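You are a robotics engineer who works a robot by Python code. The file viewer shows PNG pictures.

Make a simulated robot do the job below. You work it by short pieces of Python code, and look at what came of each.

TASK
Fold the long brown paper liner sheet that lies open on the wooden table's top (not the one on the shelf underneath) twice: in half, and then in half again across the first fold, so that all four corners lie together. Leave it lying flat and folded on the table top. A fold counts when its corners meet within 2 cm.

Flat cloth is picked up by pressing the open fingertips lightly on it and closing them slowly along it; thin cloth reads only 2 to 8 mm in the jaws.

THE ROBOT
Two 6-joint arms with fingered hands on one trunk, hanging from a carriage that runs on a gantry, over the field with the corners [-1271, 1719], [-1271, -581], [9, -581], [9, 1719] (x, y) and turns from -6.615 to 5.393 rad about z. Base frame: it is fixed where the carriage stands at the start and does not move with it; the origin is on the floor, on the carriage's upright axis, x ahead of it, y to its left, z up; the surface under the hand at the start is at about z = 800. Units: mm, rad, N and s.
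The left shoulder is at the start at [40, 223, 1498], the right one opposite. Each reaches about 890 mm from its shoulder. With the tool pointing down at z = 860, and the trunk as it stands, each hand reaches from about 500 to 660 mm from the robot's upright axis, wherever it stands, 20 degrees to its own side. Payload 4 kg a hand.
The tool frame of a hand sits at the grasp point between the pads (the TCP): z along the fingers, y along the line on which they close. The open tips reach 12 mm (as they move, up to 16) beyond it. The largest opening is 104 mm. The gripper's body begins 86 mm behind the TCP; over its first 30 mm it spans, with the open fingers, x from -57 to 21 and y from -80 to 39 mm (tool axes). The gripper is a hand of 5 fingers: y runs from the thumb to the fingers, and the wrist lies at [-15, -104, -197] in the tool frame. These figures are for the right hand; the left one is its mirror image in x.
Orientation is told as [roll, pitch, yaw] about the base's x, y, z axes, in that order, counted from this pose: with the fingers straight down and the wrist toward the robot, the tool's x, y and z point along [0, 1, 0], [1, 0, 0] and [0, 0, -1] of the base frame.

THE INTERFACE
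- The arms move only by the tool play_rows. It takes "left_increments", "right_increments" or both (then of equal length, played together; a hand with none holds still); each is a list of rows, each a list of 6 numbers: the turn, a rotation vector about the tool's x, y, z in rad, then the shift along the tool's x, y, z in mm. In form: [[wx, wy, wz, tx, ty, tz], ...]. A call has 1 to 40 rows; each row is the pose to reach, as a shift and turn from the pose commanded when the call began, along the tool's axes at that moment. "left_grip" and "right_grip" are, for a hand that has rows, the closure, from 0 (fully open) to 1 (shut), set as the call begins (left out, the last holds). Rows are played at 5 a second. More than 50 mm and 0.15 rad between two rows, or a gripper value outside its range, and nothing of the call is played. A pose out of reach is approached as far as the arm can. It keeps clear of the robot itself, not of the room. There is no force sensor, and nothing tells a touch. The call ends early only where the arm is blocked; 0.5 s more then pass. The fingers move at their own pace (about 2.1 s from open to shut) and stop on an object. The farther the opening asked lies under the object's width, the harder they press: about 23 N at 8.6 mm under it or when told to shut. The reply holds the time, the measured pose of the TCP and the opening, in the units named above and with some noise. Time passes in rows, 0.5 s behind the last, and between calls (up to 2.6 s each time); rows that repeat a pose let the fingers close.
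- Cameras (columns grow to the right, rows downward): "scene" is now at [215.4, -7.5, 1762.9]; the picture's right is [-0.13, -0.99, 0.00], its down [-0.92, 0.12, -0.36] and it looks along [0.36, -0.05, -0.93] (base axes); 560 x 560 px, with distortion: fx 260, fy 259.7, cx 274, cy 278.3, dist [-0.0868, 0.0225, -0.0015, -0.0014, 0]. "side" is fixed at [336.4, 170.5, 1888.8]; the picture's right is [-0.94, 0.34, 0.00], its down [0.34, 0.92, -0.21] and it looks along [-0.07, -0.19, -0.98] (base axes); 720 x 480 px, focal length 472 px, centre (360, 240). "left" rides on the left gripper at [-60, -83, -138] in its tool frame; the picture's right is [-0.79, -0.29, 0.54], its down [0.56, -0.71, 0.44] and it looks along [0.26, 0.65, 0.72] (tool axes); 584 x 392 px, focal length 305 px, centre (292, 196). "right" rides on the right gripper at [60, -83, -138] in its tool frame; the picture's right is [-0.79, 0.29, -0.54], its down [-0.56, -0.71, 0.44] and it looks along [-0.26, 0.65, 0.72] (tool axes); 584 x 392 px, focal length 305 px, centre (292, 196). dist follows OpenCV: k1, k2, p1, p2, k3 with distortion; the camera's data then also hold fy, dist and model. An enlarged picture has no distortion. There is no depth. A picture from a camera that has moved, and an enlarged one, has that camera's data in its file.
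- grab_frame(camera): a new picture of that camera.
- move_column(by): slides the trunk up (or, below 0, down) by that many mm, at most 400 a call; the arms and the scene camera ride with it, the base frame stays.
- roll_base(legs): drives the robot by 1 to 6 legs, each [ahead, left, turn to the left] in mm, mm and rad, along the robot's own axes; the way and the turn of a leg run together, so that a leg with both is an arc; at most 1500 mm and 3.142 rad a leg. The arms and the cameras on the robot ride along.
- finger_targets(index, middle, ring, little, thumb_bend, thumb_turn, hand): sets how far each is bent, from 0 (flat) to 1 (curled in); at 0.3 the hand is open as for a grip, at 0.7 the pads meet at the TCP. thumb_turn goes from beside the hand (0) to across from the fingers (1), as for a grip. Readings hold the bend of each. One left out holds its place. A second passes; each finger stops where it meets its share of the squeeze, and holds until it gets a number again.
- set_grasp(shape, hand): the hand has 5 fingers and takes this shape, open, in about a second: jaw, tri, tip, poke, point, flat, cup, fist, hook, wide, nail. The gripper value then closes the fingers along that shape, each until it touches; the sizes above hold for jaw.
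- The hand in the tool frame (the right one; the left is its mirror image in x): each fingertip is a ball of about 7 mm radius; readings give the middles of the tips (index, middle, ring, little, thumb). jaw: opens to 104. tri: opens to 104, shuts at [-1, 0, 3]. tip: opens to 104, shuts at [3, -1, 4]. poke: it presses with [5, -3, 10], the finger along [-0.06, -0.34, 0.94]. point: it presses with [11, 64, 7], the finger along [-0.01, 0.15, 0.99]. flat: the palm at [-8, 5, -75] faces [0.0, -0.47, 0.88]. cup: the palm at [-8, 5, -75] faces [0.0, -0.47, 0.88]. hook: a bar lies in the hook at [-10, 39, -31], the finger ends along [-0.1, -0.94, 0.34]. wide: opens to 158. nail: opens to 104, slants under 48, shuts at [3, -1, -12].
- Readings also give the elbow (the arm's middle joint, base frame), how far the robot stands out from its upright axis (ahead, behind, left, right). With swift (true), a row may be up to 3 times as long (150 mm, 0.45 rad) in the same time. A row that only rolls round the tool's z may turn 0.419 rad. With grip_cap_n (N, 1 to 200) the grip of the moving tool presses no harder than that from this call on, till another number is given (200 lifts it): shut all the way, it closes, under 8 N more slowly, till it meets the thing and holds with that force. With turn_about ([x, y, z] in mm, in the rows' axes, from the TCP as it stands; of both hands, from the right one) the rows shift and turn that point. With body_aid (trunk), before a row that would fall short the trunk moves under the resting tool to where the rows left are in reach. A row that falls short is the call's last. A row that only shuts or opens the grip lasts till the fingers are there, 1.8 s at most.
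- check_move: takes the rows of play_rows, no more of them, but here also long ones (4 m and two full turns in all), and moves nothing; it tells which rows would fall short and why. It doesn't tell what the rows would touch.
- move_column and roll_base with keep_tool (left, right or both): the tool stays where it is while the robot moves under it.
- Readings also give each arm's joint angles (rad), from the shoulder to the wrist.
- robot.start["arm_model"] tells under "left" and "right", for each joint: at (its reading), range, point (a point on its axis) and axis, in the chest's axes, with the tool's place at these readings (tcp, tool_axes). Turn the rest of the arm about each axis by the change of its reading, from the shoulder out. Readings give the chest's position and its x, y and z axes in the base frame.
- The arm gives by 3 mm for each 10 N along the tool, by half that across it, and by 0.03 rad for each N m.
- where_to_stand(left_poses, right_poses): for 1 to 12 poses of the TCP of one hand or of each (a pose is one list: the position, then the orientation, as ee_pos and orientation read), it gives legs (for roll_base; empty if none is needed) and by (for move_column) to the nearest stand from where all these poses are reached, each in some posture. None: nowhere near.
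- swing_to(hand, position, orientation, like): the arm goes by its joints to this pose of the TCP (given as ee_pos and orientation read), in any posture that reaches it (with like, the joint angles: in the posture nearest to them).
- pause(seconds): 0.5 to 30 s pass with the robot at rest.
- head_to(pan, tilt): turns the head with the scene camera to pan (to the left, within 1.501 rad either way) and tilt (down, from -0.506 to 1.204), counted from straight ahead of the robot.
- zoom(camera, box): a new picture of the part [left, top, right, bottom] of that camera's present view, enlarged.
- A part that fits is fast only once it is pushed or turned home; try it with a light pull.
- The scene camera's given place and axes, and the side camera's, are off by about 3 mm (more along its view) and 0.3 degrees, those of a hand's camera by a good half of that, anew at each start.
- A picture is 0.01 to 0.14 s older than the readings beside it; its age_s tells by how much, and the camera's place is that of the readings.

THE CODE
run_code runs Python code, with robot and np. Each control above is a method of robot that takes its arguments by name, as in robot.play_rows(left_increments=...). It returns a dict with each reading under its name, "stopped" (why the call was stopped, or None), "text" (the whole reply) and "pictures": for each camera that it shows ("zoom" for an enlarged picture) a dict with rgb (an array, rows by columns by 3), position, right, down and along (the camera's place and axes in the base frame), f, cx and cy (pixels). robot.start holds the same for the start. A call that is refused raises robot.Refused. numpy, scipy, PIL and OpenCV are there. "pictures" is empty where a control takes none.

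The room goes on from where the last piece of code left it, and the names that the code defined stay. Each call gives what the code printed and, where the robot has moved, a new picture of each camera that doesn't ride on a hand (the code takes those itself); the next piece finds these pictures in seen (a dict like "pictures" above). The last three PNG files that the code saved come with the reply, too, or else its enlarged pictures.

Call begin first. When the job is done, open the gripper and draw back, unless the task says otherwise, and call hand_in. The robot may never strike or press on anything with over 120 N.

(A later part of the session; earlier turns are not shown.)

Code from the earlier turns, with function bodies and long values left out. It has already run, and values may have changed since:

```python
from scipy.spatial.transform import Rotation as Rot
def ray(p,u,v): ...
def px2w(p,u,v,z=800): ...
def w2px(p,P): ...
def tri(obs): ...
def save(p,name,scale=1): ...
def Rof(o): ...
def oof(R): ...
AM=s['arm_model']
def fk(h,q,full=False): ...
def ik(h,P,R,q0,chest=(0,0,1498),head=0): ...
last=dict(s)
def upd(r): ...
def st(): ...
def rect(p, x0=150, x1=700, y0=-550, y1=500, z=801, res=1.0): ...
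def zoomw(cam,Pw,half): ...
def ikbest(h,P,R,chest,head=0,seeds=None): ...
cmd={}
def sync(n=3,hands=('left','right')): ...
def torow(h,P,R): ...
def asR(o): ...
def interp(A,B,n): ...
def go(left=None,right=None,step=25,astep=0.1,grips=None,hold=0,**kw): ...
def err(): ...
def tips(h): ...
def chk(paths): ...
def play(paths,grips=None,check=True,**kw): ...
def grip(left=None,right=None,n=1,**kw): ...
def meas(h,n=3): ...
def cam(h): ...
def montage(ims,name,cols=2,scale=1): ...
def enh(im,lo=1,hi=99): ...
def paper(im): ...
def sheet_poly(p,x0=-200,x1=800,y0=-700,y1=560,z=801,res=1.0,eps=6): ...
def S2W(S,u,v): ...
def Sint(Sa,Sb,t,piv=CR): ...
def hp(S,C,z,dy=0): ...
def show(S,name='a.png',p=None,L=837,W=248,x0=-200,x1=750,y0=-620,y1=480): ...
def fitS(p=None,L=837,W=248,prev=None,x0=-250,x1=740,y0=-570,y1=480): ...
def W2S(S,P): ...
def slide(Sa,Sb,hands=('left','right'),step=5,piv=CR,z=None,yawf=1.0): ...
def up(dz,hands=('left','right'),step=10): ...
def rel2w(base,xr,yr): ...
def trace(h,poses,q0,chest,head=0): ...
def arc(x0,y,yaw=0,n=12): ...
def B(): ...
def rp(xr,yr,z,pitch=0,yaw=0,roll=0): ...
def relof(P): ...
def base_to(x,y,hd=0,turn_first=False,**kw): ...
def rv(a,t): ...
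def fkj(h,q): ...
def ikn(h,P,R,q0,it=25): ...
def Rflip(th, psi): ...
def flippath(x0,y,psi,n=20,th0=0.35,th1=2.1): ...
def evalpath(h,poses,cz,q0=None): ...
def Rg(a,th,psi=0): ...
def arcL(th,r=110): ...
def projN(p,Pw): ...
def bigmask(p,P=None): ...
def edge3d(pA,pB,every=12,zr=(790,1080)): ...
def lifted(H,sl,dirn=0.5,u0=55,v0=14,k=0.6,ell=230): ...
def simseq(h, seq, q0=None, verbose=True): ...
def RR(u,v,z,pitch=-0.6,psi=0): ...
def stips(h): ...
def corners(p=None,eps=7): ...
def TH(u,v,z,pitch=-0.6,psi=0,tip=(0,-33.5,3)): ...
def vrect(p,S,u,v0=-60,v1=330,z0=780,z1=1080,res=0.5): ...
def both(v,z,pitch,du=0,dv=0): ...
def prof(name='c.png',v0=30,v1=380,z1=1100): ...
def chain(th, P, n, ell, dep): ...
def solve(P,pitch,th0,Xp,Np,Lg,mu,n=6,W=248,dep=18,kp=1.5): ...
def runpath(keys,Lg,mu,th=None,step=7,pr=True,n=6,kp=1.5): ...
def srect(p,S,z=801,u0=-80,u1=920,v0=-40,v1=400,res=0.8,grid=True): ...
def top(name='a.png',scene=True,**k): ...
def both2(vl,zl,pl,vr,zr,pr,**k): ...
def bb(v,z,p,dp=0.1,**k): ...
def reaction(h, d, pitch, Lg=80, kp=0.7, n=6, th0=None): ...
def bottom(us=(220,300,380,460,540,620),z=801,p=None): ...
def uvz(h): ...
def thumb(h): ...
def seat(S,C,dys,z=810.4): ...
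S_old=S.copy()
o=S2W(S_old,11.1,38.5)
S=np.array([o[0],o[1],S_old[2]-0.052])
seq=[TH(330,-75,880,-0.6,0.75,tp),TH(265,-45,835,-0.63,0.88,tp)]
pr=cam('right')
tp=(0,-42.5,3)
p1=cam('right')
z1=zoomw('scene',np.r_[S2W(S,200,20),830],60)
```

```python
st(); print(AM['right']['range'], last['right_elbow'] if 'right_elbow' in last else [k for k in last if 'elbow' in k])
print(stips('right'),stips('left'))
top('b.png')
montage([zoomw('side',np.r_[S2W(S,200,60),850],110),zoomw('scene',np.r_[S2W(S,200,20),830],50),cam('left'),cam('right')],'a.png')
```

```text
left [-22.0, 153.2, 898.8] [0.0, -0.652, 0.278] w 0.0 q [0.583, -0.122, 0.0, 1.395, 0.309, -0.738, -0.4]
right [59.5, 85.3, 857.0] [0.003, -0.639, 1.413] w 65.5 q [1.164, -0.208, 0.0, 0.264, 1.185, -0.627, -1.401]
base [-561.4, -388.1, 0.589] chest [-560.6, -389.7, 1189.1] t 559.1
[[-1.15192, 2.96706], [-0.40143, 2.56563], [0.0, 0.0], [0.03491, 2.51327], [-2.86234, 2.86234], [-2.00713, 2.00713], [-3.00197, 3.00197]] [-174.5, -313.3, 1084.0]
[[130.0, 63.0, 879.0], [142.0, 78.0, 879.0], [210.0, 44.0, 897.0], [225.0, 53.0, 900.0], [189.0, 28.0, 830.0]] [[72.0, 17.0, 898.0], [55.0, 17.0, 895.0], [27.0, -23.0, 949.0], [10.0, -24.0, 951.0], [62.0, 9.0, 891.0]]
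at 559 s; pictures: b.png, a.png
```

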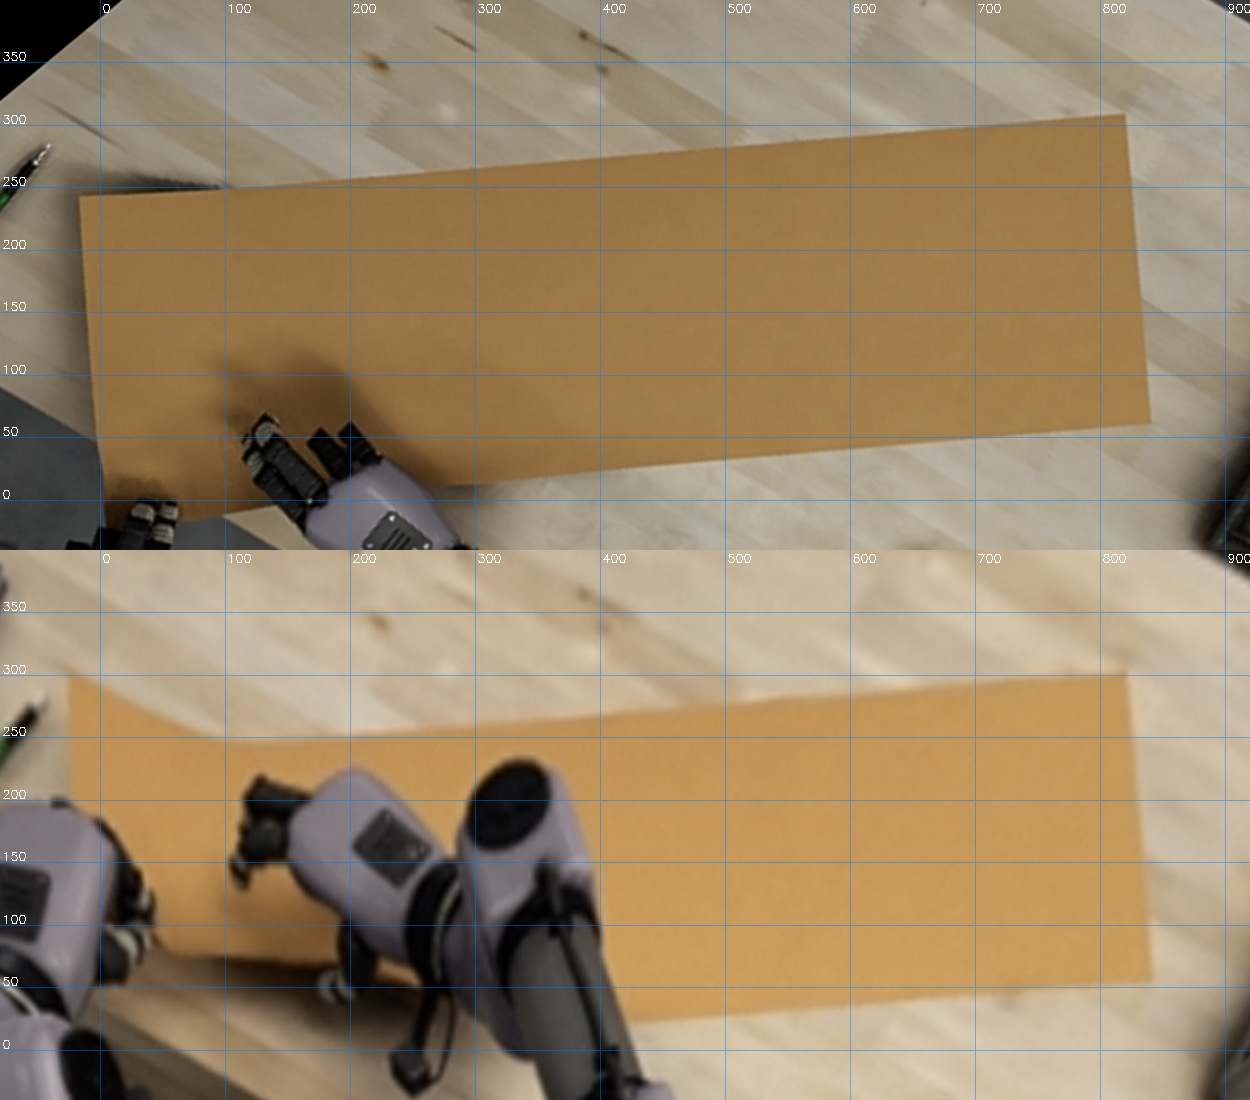

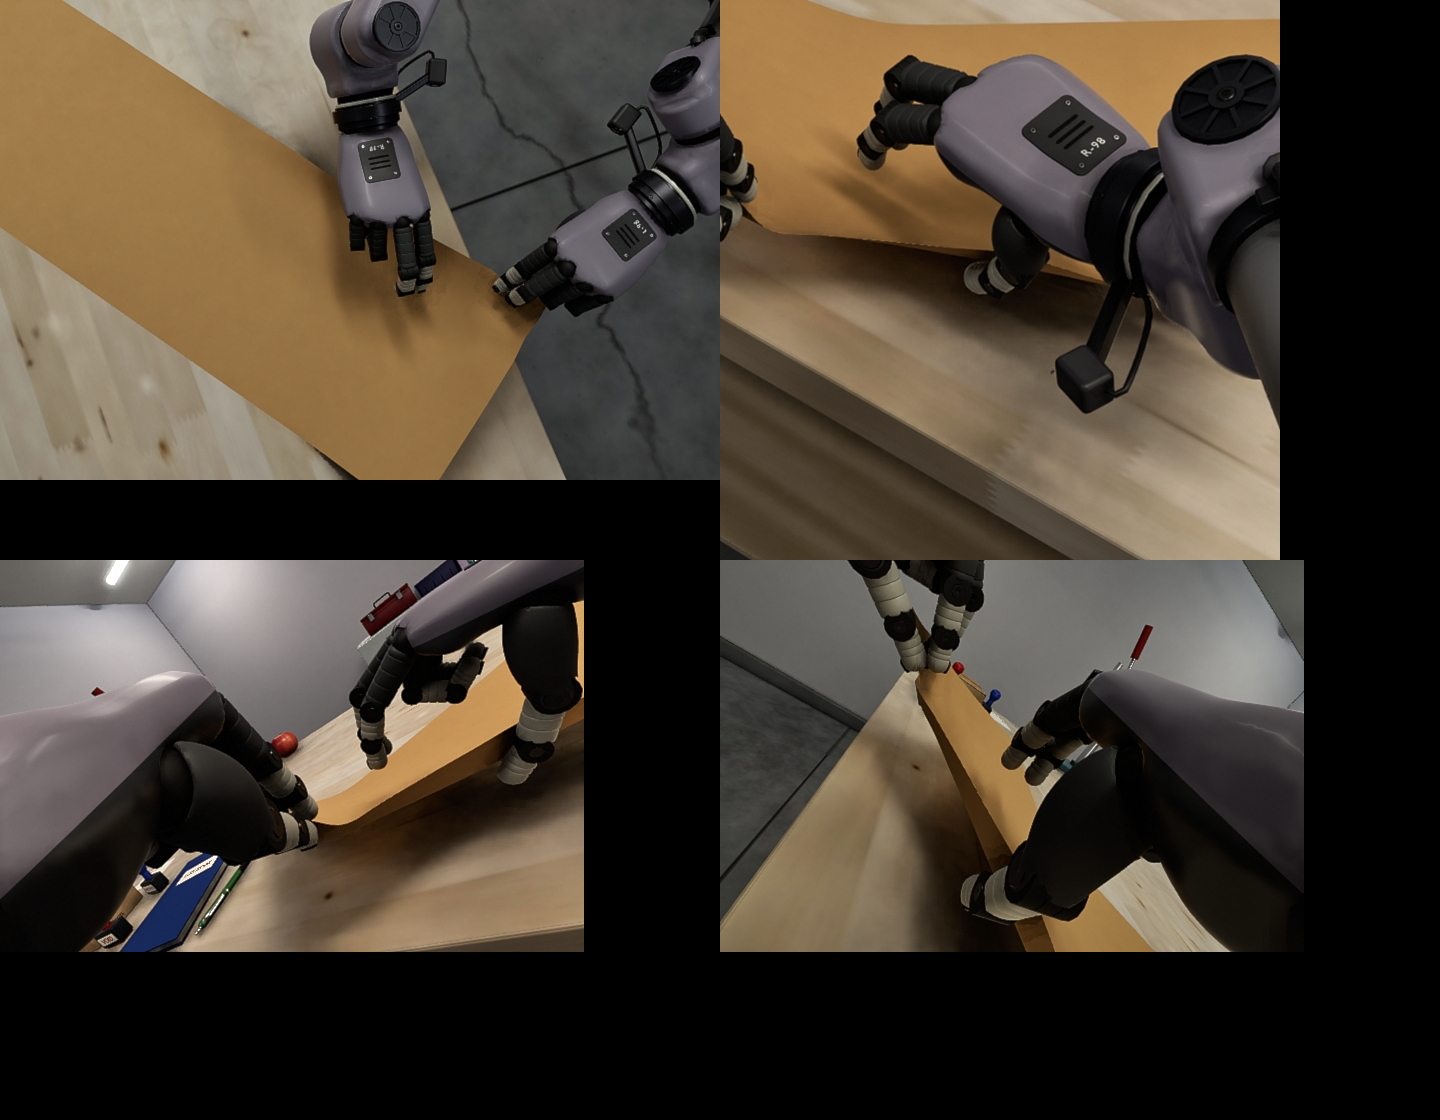

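```python
S_old=S.copy(); o=S2W(S_old,7.1,-9.9); S=np.array([o[0],o[1],S_old[2]+0.086]); print(S,thumb('right'),thumb('left'))
b=B(); cz=last['chest position'][2]
psi0=1.413-S[2]; print(psi0)
def arm(h,poses,q0=None,b=None,cz=None):
    b=B() if b is None else b; cz=last['chest position'][2] if cz is None else cz
    Rb=Rot.from_euler('z',b[2]).as_matrix(); c=np.array([b[0],b[1],cz]); q=np.array(last[h+'_joint angles'] if q0 is None else q0,float); out=[]
    for P,R in poses:
        q,e,sv,m,ps=ikn(h,Rb.T@(P-c),Rb.T@R,q,30); out.append(np.r_[e,sv,m,q])
    return np.array(out)
np.set_printoptions(linewidth=200,suppress=True,precision=3)
T0=cmd['right']
for nm,T in (('a',TH(240,22,835,-0.63,0.62,tp)),('b',TH(240,22,835,-0.7,0.62,tp)),('c',TH(240,22,835,-0.75,0.75,tp)),('d',TH(240,22,835,-0.55,0.62,tp)),('e',TH(240,22,825,-0.63,0.55,tp))):
    pl=interp(T0,T,6); print(nm); print(arm('right',pl)); print(chk({'right':pl}))
```

```text
[-69.689 191.727   0.615] [184.048  22.498 830.16 ] [ 56.743  13.658 890.869]
0.7980000000000002
a
[[ 0.     0.078  0.068  1.246 -0.19   0.     0.103  1.3   -0.583 -1.517]
 [ 0.     0.1   -0.015  1.288 -0.175  0.     0.02   1.375 -0.559 -1.589]
 [ 0.     0.113 -0.079  1.32  -0.162  0.    -0.044  1.439 -0.539 -1.648]
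 [ 0.     0.122 -0.132  1.346 -0.149  0.    -0.097  1.496 -0.522 -1.7  ]
 [ 0.     0.128 -0.178  1.369 -0.136  0.    -0.143  1.549 -0.507 -1.749]
 [ 0.     0.132 -0.219  1.389 -0.123  0.    -0.184  1.6   -0.492 -1.794]]
[('right hand would fall short', 'row 3, 4, 5, 6 (row 3: joint 3 at its end (1 is at the shoulder); short by 11.0 mm and 0.035 rad; another posture of the arm reaches the last pose; with body_aid the robot looks for a place from which the rows are in reach)')]
b
[[ 0.     0.082  0.057  1.249 -0.185  0.     0.092  1.336 -0.584 -1.552]
 [ 0.     0.105 -0.03   1.29  -0.166  0.     0.004  1.443 -0.566 -1.655]
 [ 0.     0.12  -0.097  1.319 -0.148  0.    -0.062  1.538 -0.555 -1.745]
 [ 0.     0.13  -0.153  1.343 -0.131  0.    -0.118  1.626 -0.548 -1.828]
 [ 0.     0.139 -0.202  1.362 -0.114  0.    -0.167  1.709 -0.545 -1.906]
 [ 0.     0.146 -0.245  1.377 -0.098  0.    -0.21   1.788 -0.544 -1.98 ]]
[('right hand would fall short', 'row 3, 4, 5, 6 (row 3: joint 3 at its end (1 is at the shoulder); short by 11.0 mm and 0.035 rad; another posture of the arm reaches the last pose; with body_aid the robot looks for a place from which the rows are in reach)')]
c
[[ 0.     0.069  0.107  1.223 -0.182  0.     0.142  1.314 -0.615 -1.53 ]
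 [ 0.     0.089  0.045  1.251 -0.158  0.     0.08   1.41  -0.623 -1.623]
 [ 0.     0.104  0.     1.269 -0.136  0.     0.035  1.489 -0.636 -1.699]
 [ 0.     0.115 -0.036  1.282 -0.115  0.    -0.001  1.558 -0.652 -1.765]
 [ 0.     0.125 -0.065  1.292 -0.095  0.    -0.031  1.618 -0.671 -1.823]
 [ 0.     0.134 -0.09   1.298 -0.075  0.    -0.055  1.672 -0.69  -1.873]]
[('right hand would fall short', 'row 5, 6 (row 5: joint 3 at its end (1 is at the shoulder); short by 10.0 mm and 0.017 rad; another posture of the arm reaches the last pose; with body_aid the robot looks for a place from which the rows are in reach)')]
d
[[ 0.     0.073  0.082  1.242 -0.195  0.     0.117  1.257 -0.582 -1.475]
 [ 0.     0.093  0.006  1.284 -0.186  0.     0.041  1.294 -0.554 -1.509]
 [ 0.     0.105 -0.051  1.316 -0.178  0.    -0.017  1.316 -0.528 -1.527]
 [ 0.     0.113 -0.099  1.344 -0.17   0.    -0.064  1.329 -0.504 -1.536]
 [ 0.001  0.118 -0.142  1.369 -0.163  0.    -0.107  1.339 -0.479 -1.541]
 [ 0.001  0.119 -0.176  1.389 -0.158  0.    -0.141  1.339 -0.455 -1.536]]
[('right hand would fall short', 'row 3, 4, 5, 6 (row 3: joint 3 at its end (1 is at the shoulder); short by 8.0 mm and 0.017 rad; another posture of the arm reaches the last pose; with body_aid the robot looks for a place from which the rows are in reach)')]
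e
[[ 0.     0.081  0.054  1.25  -0.19   0.     0.089  1.314 -0.568 -1.53 ]
 [ 0.     0.102 -0.034  1.292 -0.177  0.     0.     1.403 -0.532 -1.613]
 [ 0.     0.112 -0.101  1.322 -0.165  0.    -0.066  1.481 -0.501 -1.683]
 [ 0.     0.118 -0.156  1.346 -0.152  0.    -0.121  1.555 -0.473 -1.75 ]
 [ 0.     0.12  -0.202  1.365 -0.14   0.    -0.167  1.629 -0.448 -1.815]
 [ 0.     0.12  -0.242  1.381 -0.128  0.    -0.207  1.704 -0.425 -1.882]]
[('right hand would fall short', 'row 2, 3, 4, 5, 6 (row 2: joint 3 at its end (1 is at the shoulder); short by 4.0 mm and 0.017 rad; another posture of the arm reaches the last pose; with body_aid the robot looks for a place from which the rows are in reach)')]
at 559 s; pictures: scene, side
```

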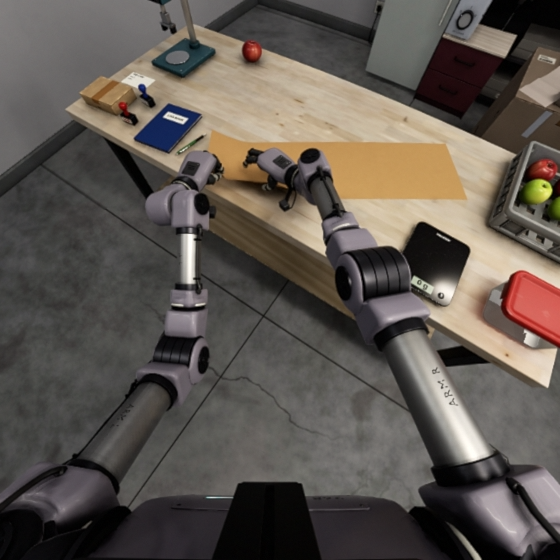

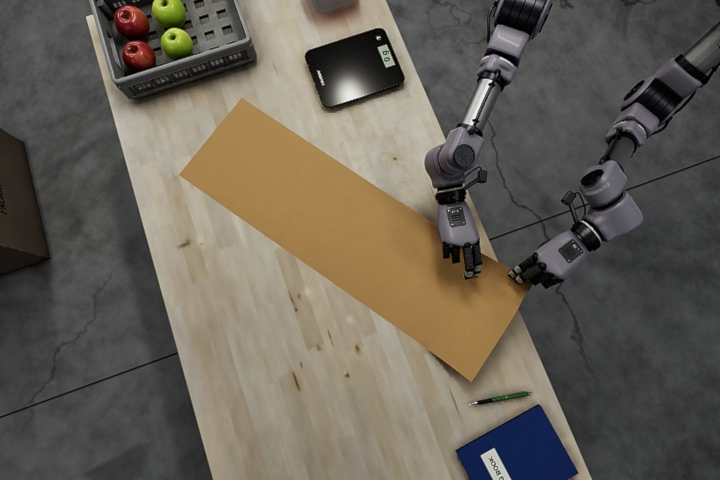

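```python
q=np.array(last['right_joint angles'])
b=B(); Rb=Rot.from_euler('z',b[2]).as_matrix(); c=np.array(last['chest position'])
p0,r0=fk('right',q); print('fk err',Rb@p0+c-np.array(last['right_ee_pos']))
for q3 in (0.45,0.6,0.9):
    qq=q.copy(); qq[3]=q3; qq[0]-=(q3-q[3])*0.5
    q2,e,sv,m,ps=ikn('right',p0,r0,qq,60); print(q2,e,sv)
for t in np.linspace(0,1,9):
    qt=q*(1-t)+q2*t; p,r,J,ps=fkj('right',qt); print(t,qt[3],np.round(Rb@(p-p0),1),np.linalg.svd(J,compute_uv=False)[-1],np.linalg.det(J))
```

```text
fk err [-0.892 -1.583  0.144]
[ 1.078 -0.22   0.     0.429  1.062 -0.657 -1.274] 0.0007741496492858073 0.03333953129825171
[ 1.08  -0.22   0.     0.427  1.064 -0.657 -1.276] 0.0005371698014037843 0.03239455277977647
[ 1.079 -0.22   0.     0.428  1.063 -0.657 -1.275] 0.000643476154123544 0.032924860528507266
0.0 0.264 [-0. -0. -0.] 0.02761015624972501 0.13403786745519805
0.125 0.28453797064954967 [-0.   0.2 -0.1] 0.020410451375567046 0.09884727091139306
0.25 0.3050759412990994 [-0.   0.4 -0.1] 0.013093027608148953 0.06325015664756095
0.375 0.325613911948649 [-0.   0.5 -0.2] 0.005664578514655456 0.027292808259988886
0.5 0.34615188259819873 [-0.   0.5 -0.2] 0.0018684319179365547 -0.008977605231135614
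0.625 0.3666898532477484 [-0.   0.4 -0.2] 0.00949977171279698 -0.04551311749895118
0.75 0.38722782389729804 [-0.   0.3 -0.1] 0.01722343891922381 -0.08226505524687291
0.875 0.4077657945468477 [-0.   0.1 -0. ] 0.02503365590357089 -0.11918413056425756
1.0 0.4283037651963974 [-0.  -0.1  0.1] 0.032924860528507266 -0.1562205350935289
at 559 s; pictures: none, as the robot has not moved
```

```python
T0=cmd['right']
Sn=S.copy(); S=S_old
back1=TH(182,20,815,-0.63,0.9,tp); back2=TH(180,6,812.5,-0.63,0.9,tp)
S=Sn
Ta=TH(240,22,835,-0.63,0.62,tp)
print('retrace',chk({'right':interp(T0,back1,4)+interp(back1,back2,3)+interp(back2,Ta,8)}))
import itertools
ok=[]
for du,dv,dz,dp,dps in [(0,2,0,0,0),(0,4,0,0,0),(0,0,0,0,0.03),(0,0,0,0.03,0),(0,0,0,0.06,0),(0,2,0,0.06,0),(-6,0,0,0,0.02),(0,0,-5,0,0),(0,0,0,0,0.06),(0,-2,0,0,0.08),(0,-3,0,0.1,0)]:
    M=TH(184+du,22.5+dv,829+dz,-0.63+dp,0.795+dps,tp)
    r=chk({'right':interp(T0,M,3)+interp(M,Ta,10)})
    print((du,dv,dz,dp,dps),r[0][1][:90] if r else 'OK')
```

```text
retrace []
(0, 2, 0, 0, 0) OK
(0, 4, 0, 0, 0) row 3 (row 3: the arm is stretched; short by 4.0 mm and 0.0 rad; another posture of the ar
(0, 0, 0, 0, 0.03) OK
(0, 0, 0, 0.03, 0) OK
(0, 0, 0, 0.06, 0) row 3 (row 3: the arm is stretched; short by 3.0 mm and 0.017 rad; another posture of the 
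(0, 2, 0, 0.06, 0) row 2, 3 (row 2: the arm is stretched; short by 3.0 mm and 0.017 rad; another posture of t
(-6, 0, 0, 0, 0.02) row 3 (row 3: the arm is stretched; short by 4.0 mm and 0.017 rad; another posture of the 
(0, 0, -5, 0, 0) OK
(0, 0, 0, 0, 0.06) row 3 (row 3: the arm is stretched; short by 4.0 mm and 0.035 rad; another posture of the 
(0, -2, 0, 0, 0.08) row 3 (row 3: the arm is stretched; short by 3.0 mm and 0.052 rad; another posture of the 
(0, -3, 0, 0.1, 0) row 3 (row 3: the arm is stretched; short by 3.0 mm and 0.035 rad; another posture of the
at 559 s; pictures: scene, side
```

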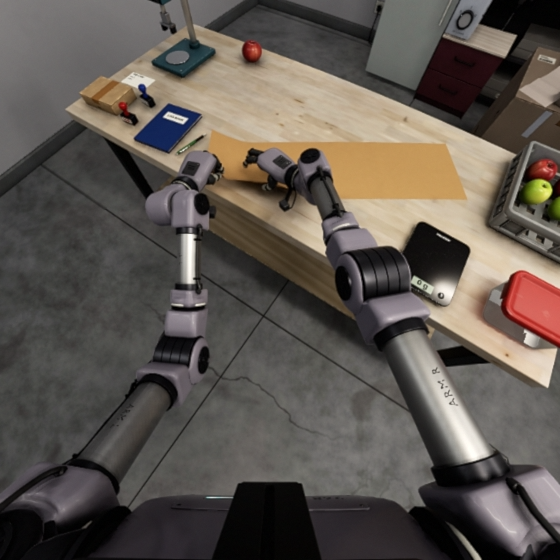

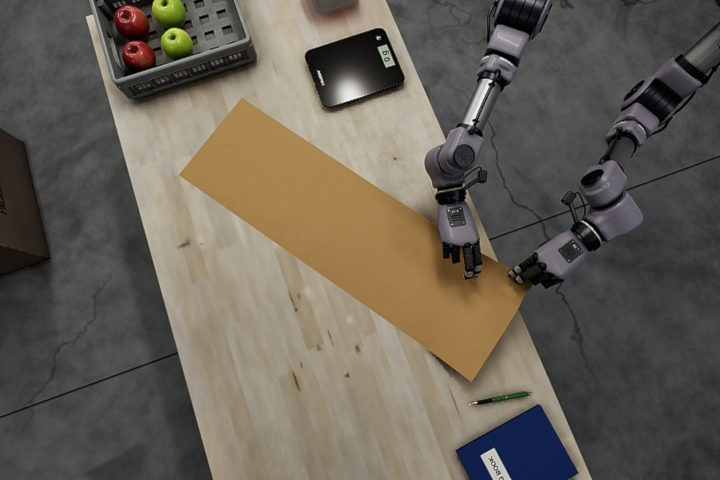

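```python
M=TH(184,22.5,829,-0.63,0.825,tp); Ta=TH(250,20,836,-0.65,0.6,tp)
play({'right':interp(cmd['right'],M,3)+interp(M,Ta,12)+[Ta]})
st(); print(stips('right'))
top('b.png')
montage([zoomw('side',np.r_[S2W(S,200,60),850],110),zoomw('scene',np.r_[S2W(S,240,20),830],60),cam('left'),cam('right')],'a.png')
```

```text
left [-20.5, 152.8, 898.8] [0.0, -0.652, 0.278] w 0.0 q [0.583, -0.122, 0.0, 1.395, 0.309, -0.738, -0.398]
right [102.9, 30.3, 865.2] [0.003, -0.65, 1.214] w 65.5 q [0.829, -0.202, 0.0, 0.899, 0.709, -0.661, -0.873]
base [-561.3, -388.1, 0.589] chest [-560.4, -389.6, 1188.6] t 562.6
[[203.0, 72.0, 887.0], [219.0, 83.0, 887.0], [275.0, 31.0, 905.0], [291.0, 35.0, 907.0], [249.0, 22.0, 838.0]]
at 563 s; pictures: scene, side, b.png, a.png
```

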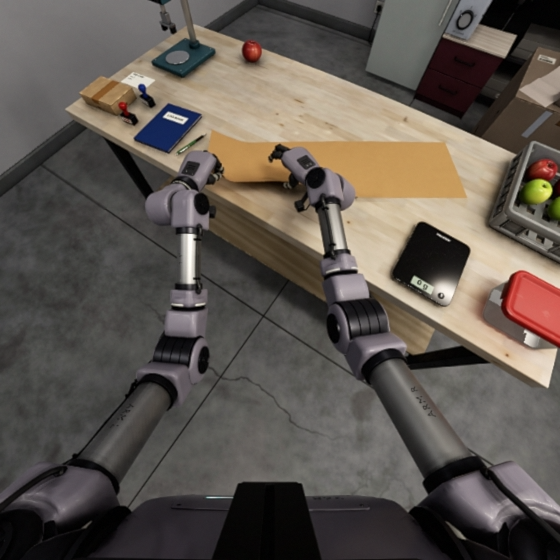

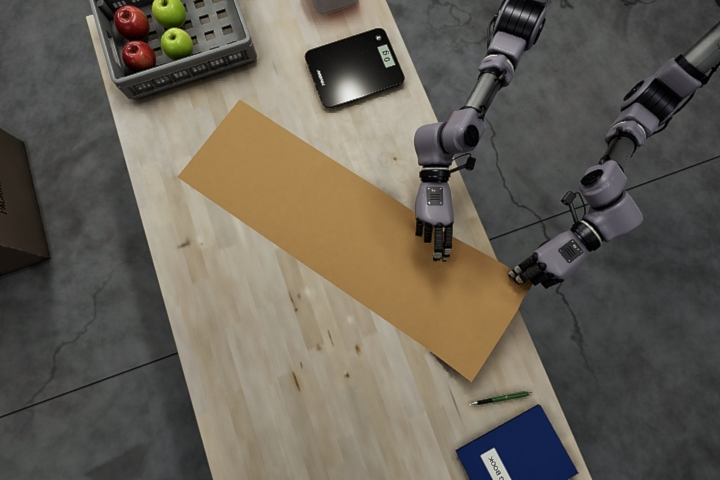

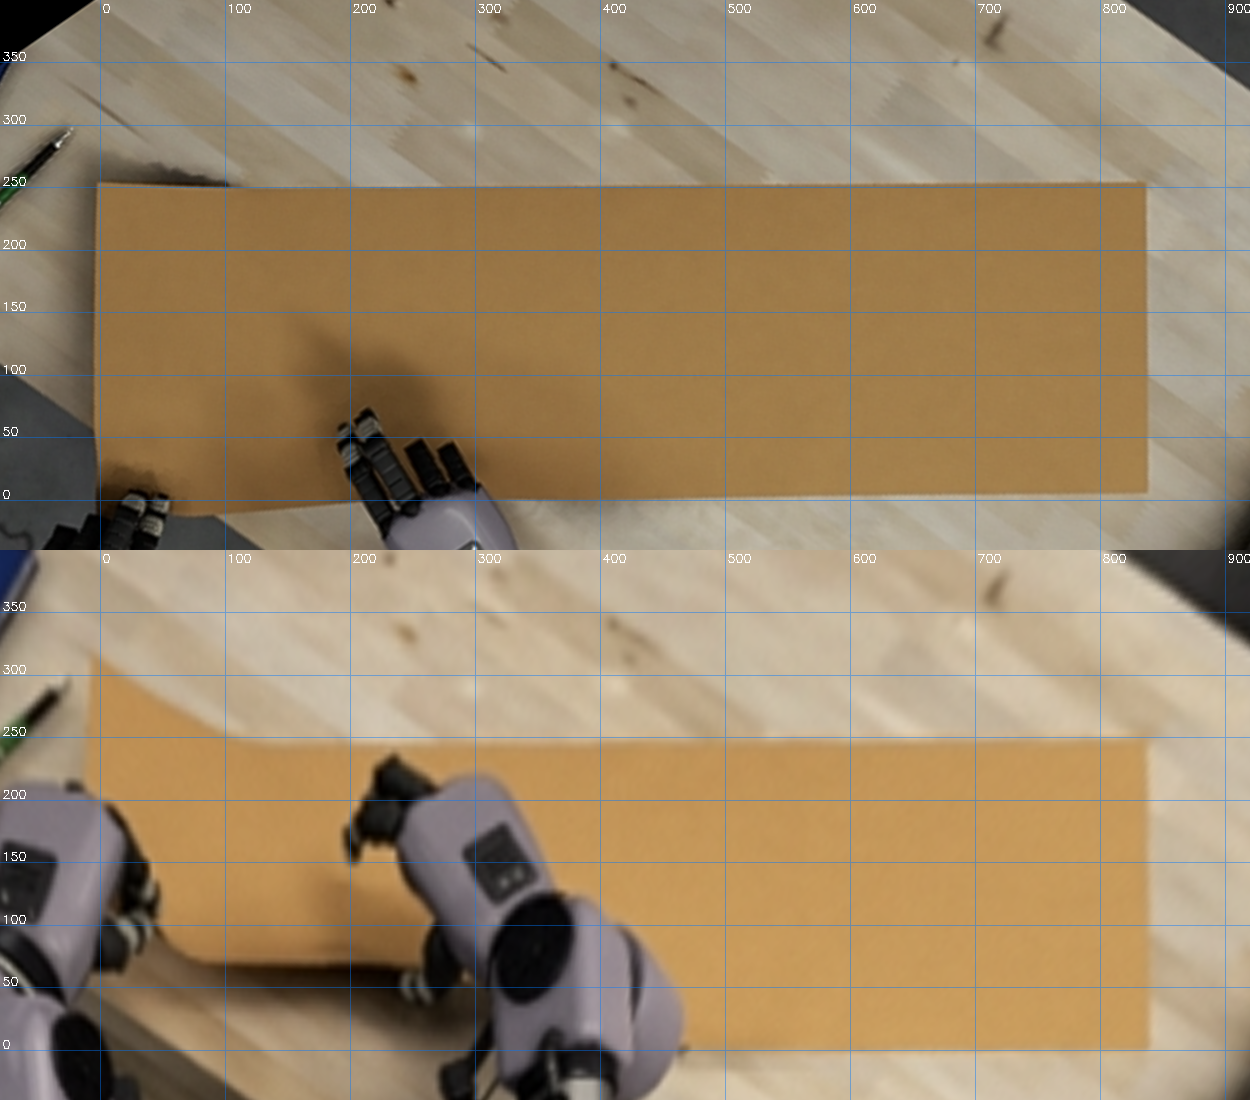

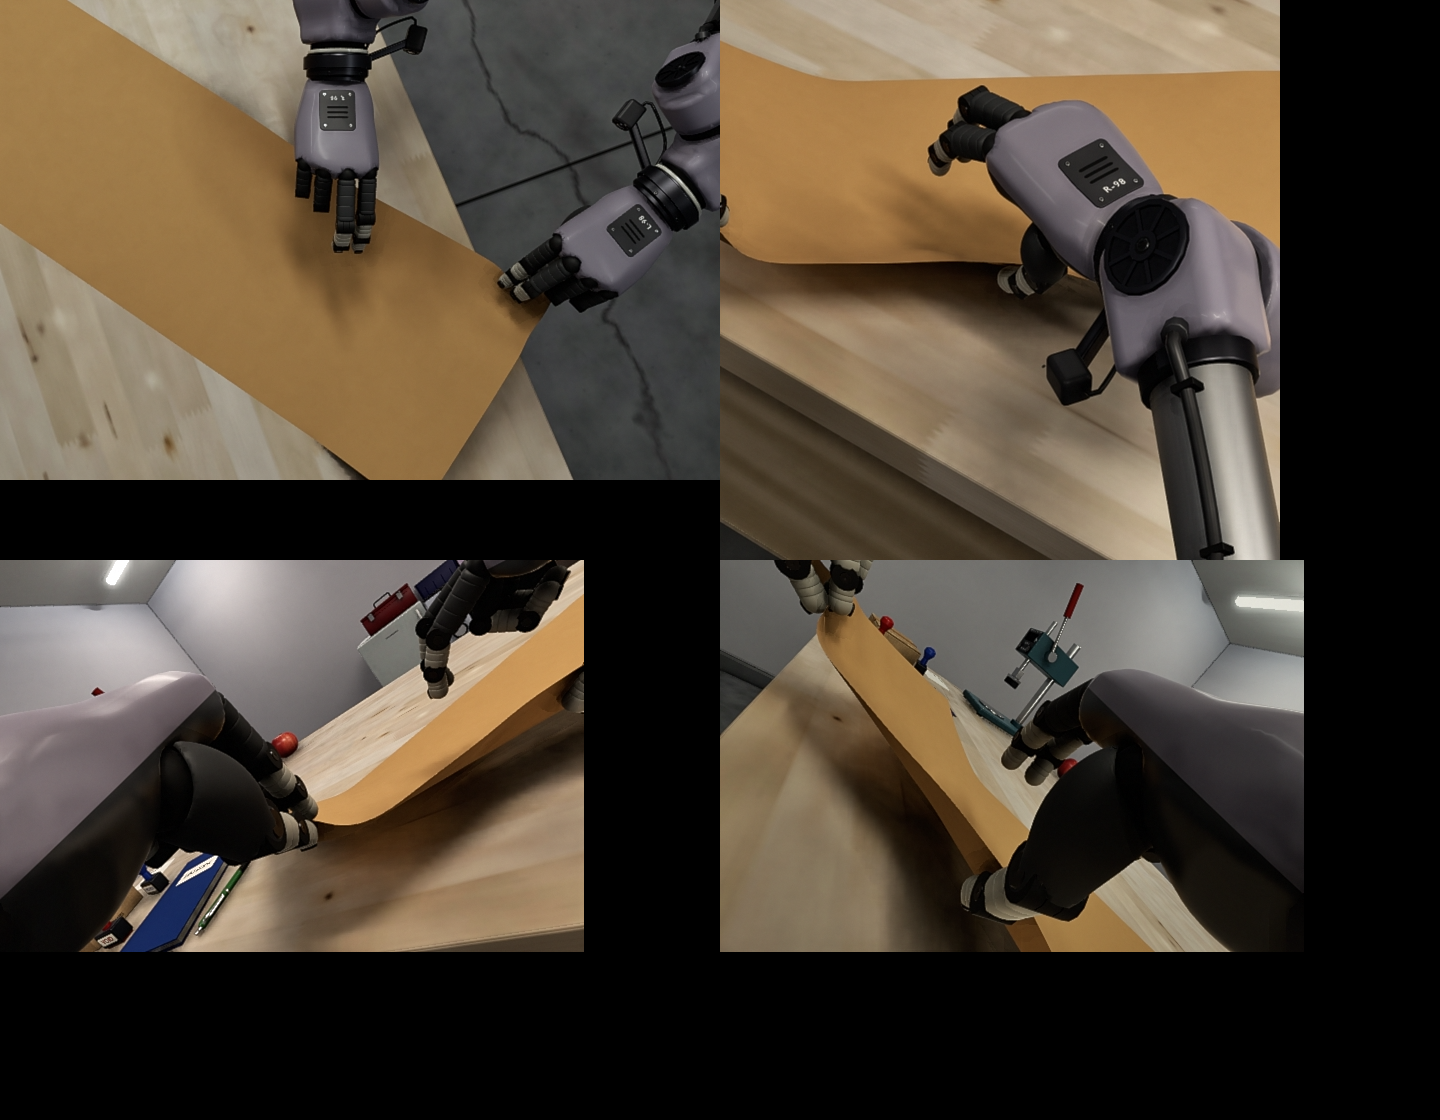

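```python
def tooltips(h):
    P=np.array(last[h+'_ee_pos']);R=Rof(last[h+'_orientation'])
    return np.round((np.array(tips(h))-P)@R,1)
print([k for k in last]); print(tooltips('left'))
Pl=np.array(last['left_ee_pos'])
a=zoomw('side',Pl,40); b_=zoomw('scene',Pl,30); c_=robot.zoom(camera='left',box=[250,200,430,320])['pictures']['zoom']; d_=robot.zoom(camera='right',box=[20,0,200,120])['pictures']['zoom']
montage([a,b_,c_,d_],'a.png')
```

```text
['stopped', 'text', 'clock', 'left_ee_pos', 'left_orientation', 'left_gripper_width', 'left_shape', 'left_bend', 'left_fingertips', 'left_joint angles', 'left_elbow', 'right_ee_pos', 'right_orientation', 'right_gripper_width', 'right_shape', 'right_bend', 'right_fingertips', 'right_joint angles', 'right_elbow', 'trunk travel left (down, up)', 'robot x, y, heading', 'stands out', 'chest position', 'chest axes', 'head pan, tilt', 'pictures', 'arm_model', "left joints allow a turn about the tool's z of", 'left hand out of reach, approached as far as the arm can', "right joints allow a turn about the tool's z of"]
[[ -6.2   4.7   4.9]
 [ 10.2   0.2   4.9]
 [ 27.5  -4.  -66.4]
 [ 43.7  -6.9 -70.5]
 [  1.1  -7.7   4.1]]
at 563 s; pictures: a.png
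```

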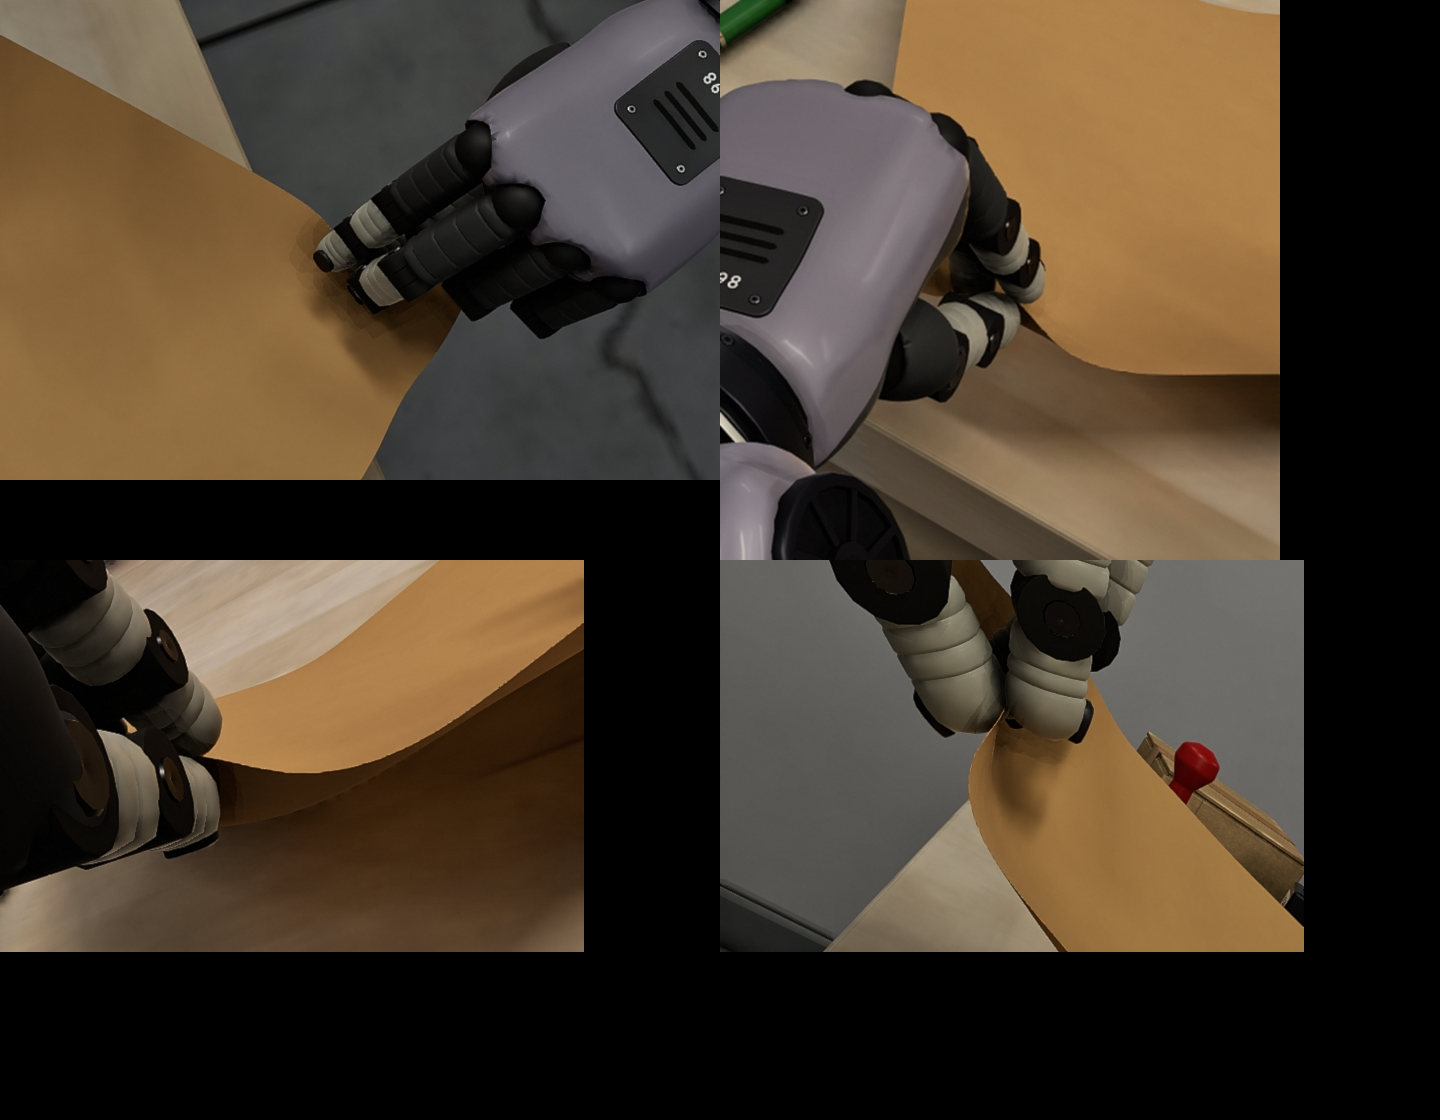

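```python
T1=TH(330,21,836,-0.66,0.38,tp); T2=TH(418,22,836,-0.68,0.1,tp)
pl=interp(cmd['right'],T1,12)+interp(T1,T2,13)+[T2]
print(arm('right',pl[::4])); print(chk({'right':pl}))
play({'right':pl[:12]+[T1]})
print(stips('right'))
top('b.png')
montage([zoomw('side',np.r_[S2W(S,300,60),850],110),zoomw('scene',np.r_[S2W(S,300,20),830],60),cam('left'),cam('right')],'a.png')
```

```text
[[ 0.     0.226  0.207  0.814 -0.195  0.     0.924  0.693 -0.66  -0.854]
 [ 0.     0.245  0.227  0.777 -0.174  0.     0.984  0.628 -0.636 -0.771]
 [ 0.     0.256  0.248  0.748 -0.153  0.     1.028  0.562 -0.608 -0.689]
 [ 0.     0.261  0.269  0.725 -0.132  0.     1.058  0.489 -0.573 -0.598]
 [ 0.     0.26   0.287  0.703 -0.114  0.     1.079  0.391 -0.528 -0.486]
 [ 0.     0.25   0.306  0.688 -0.095  0.     1.081  0.279 -0.481 -0.359]
 [ 0.     0.229  0.326  0.68  -0.075  0.     1.066  0.149 -0.431 -0.211]]
[]
[[296.0, 81.0, 888.0], [314.0, 88.0, 888.0], [357.0, 24.0, 904.0], [374.0, 25.0, 907.0], [330.0, 23.0, 838.0]]
at 566 s; pictures: scene, side, b.png, a.png
```

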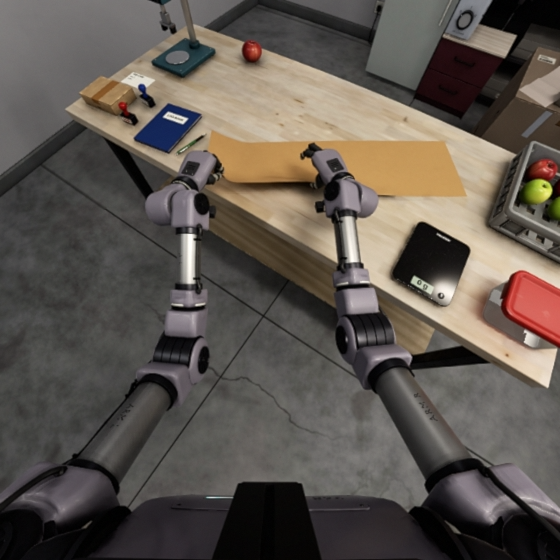

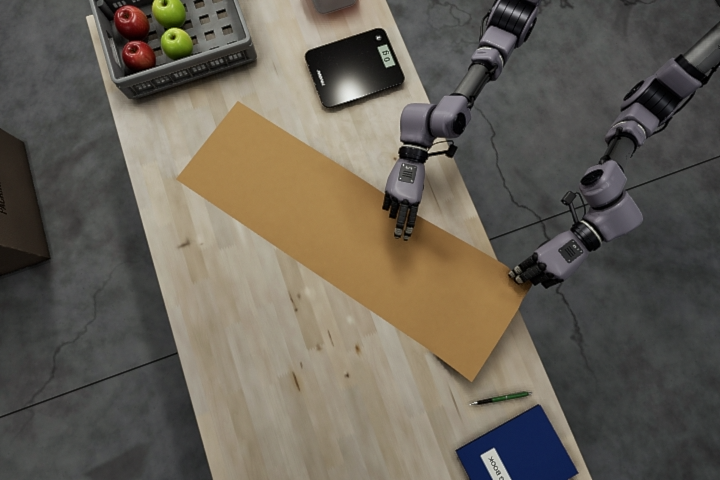

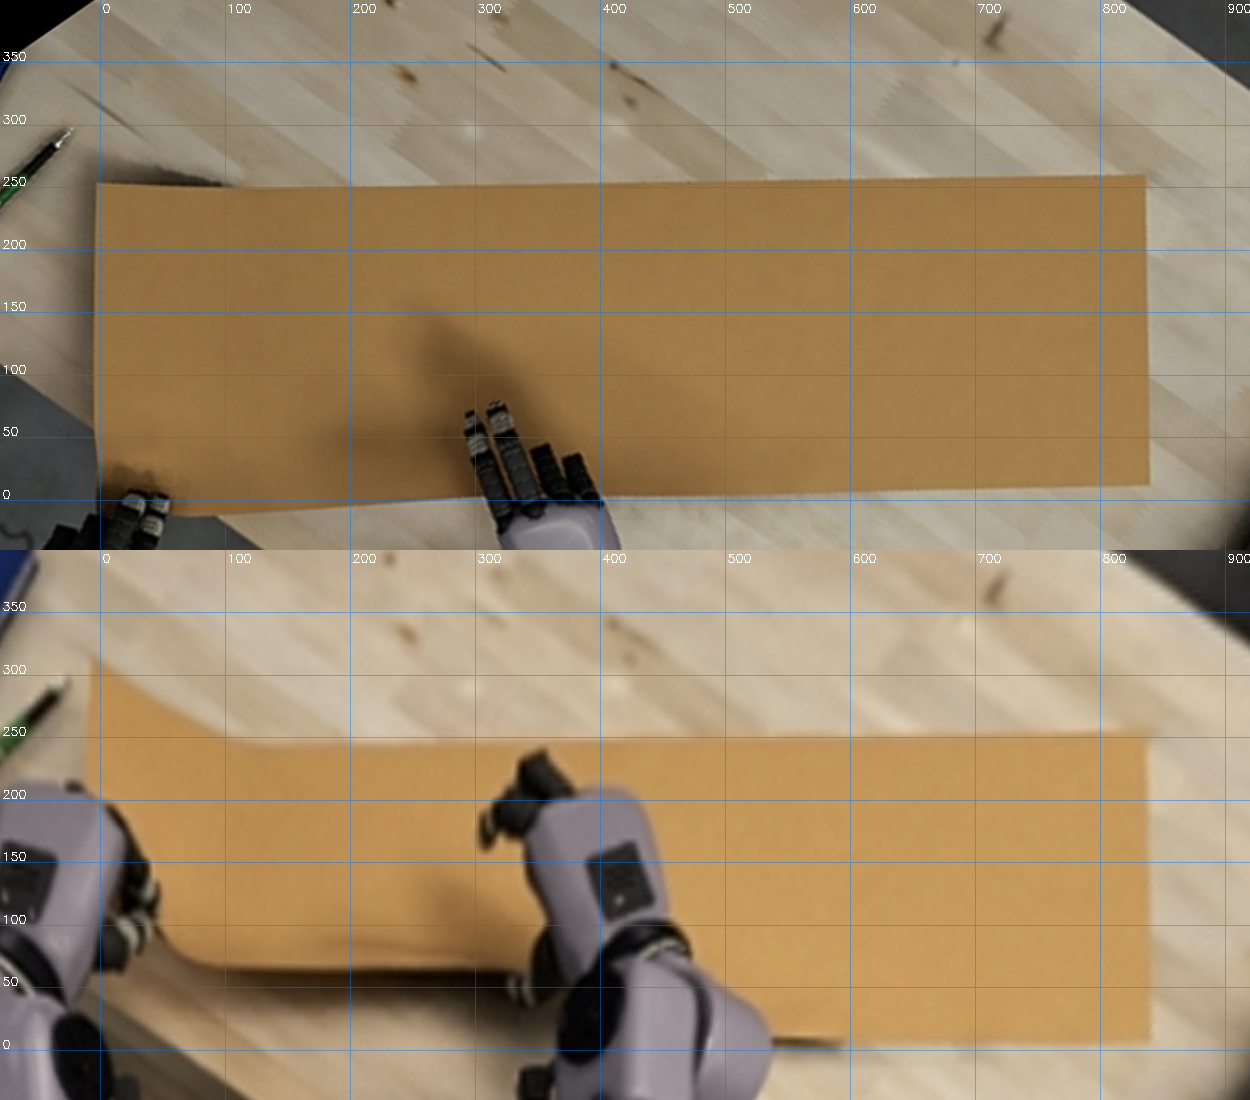

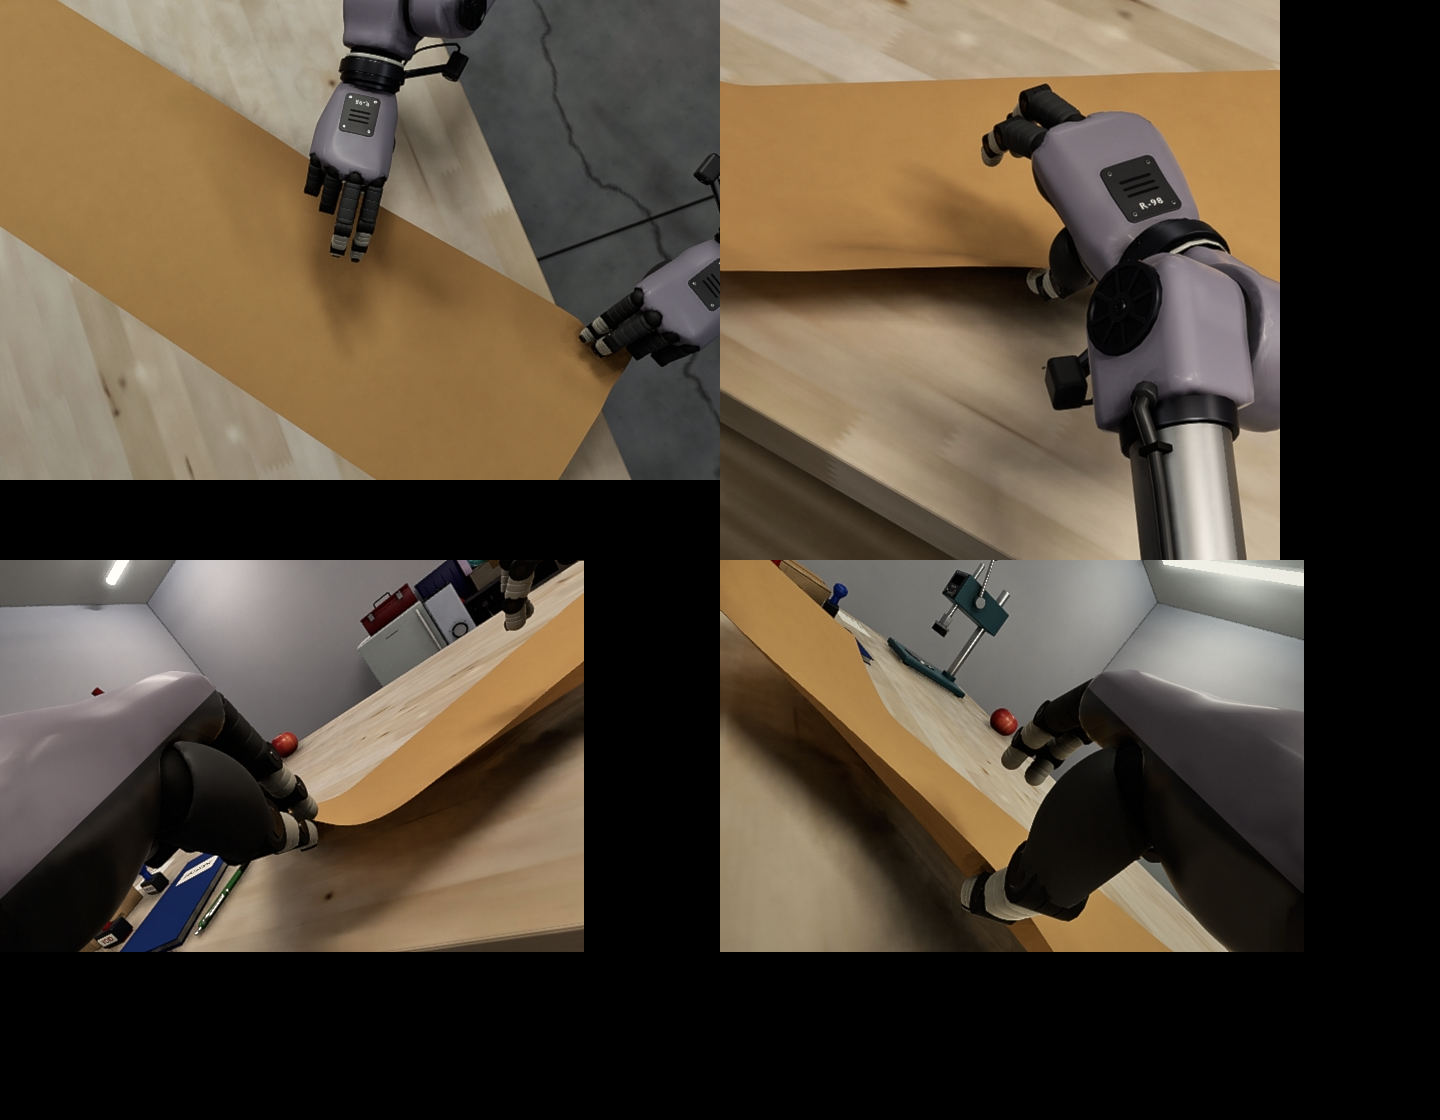

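```python
T2=TH(418,27,837,-0.68,0.08,tp)
play({'right':interp(cmd['right'],T2,14)+[T2]})
print(stips('right'))
top('b.png')
montage([zoomw('side',np.r_[S2W(S,400,60),850],110),zoomw('scene',np.r_[S2W(S,400,20),830],60),cam('left'),cam('right')],'a.png')
```

```text
[[401.0, 93.0, 888.0], [420.0, 94.0, 888.0], [443.0, 21.0, 903.0], [460.0, 16.0, 906.0], [416.0, 28.0, 837.0]]
at 569 s; pictures: scene, side, b.png, a.png
```

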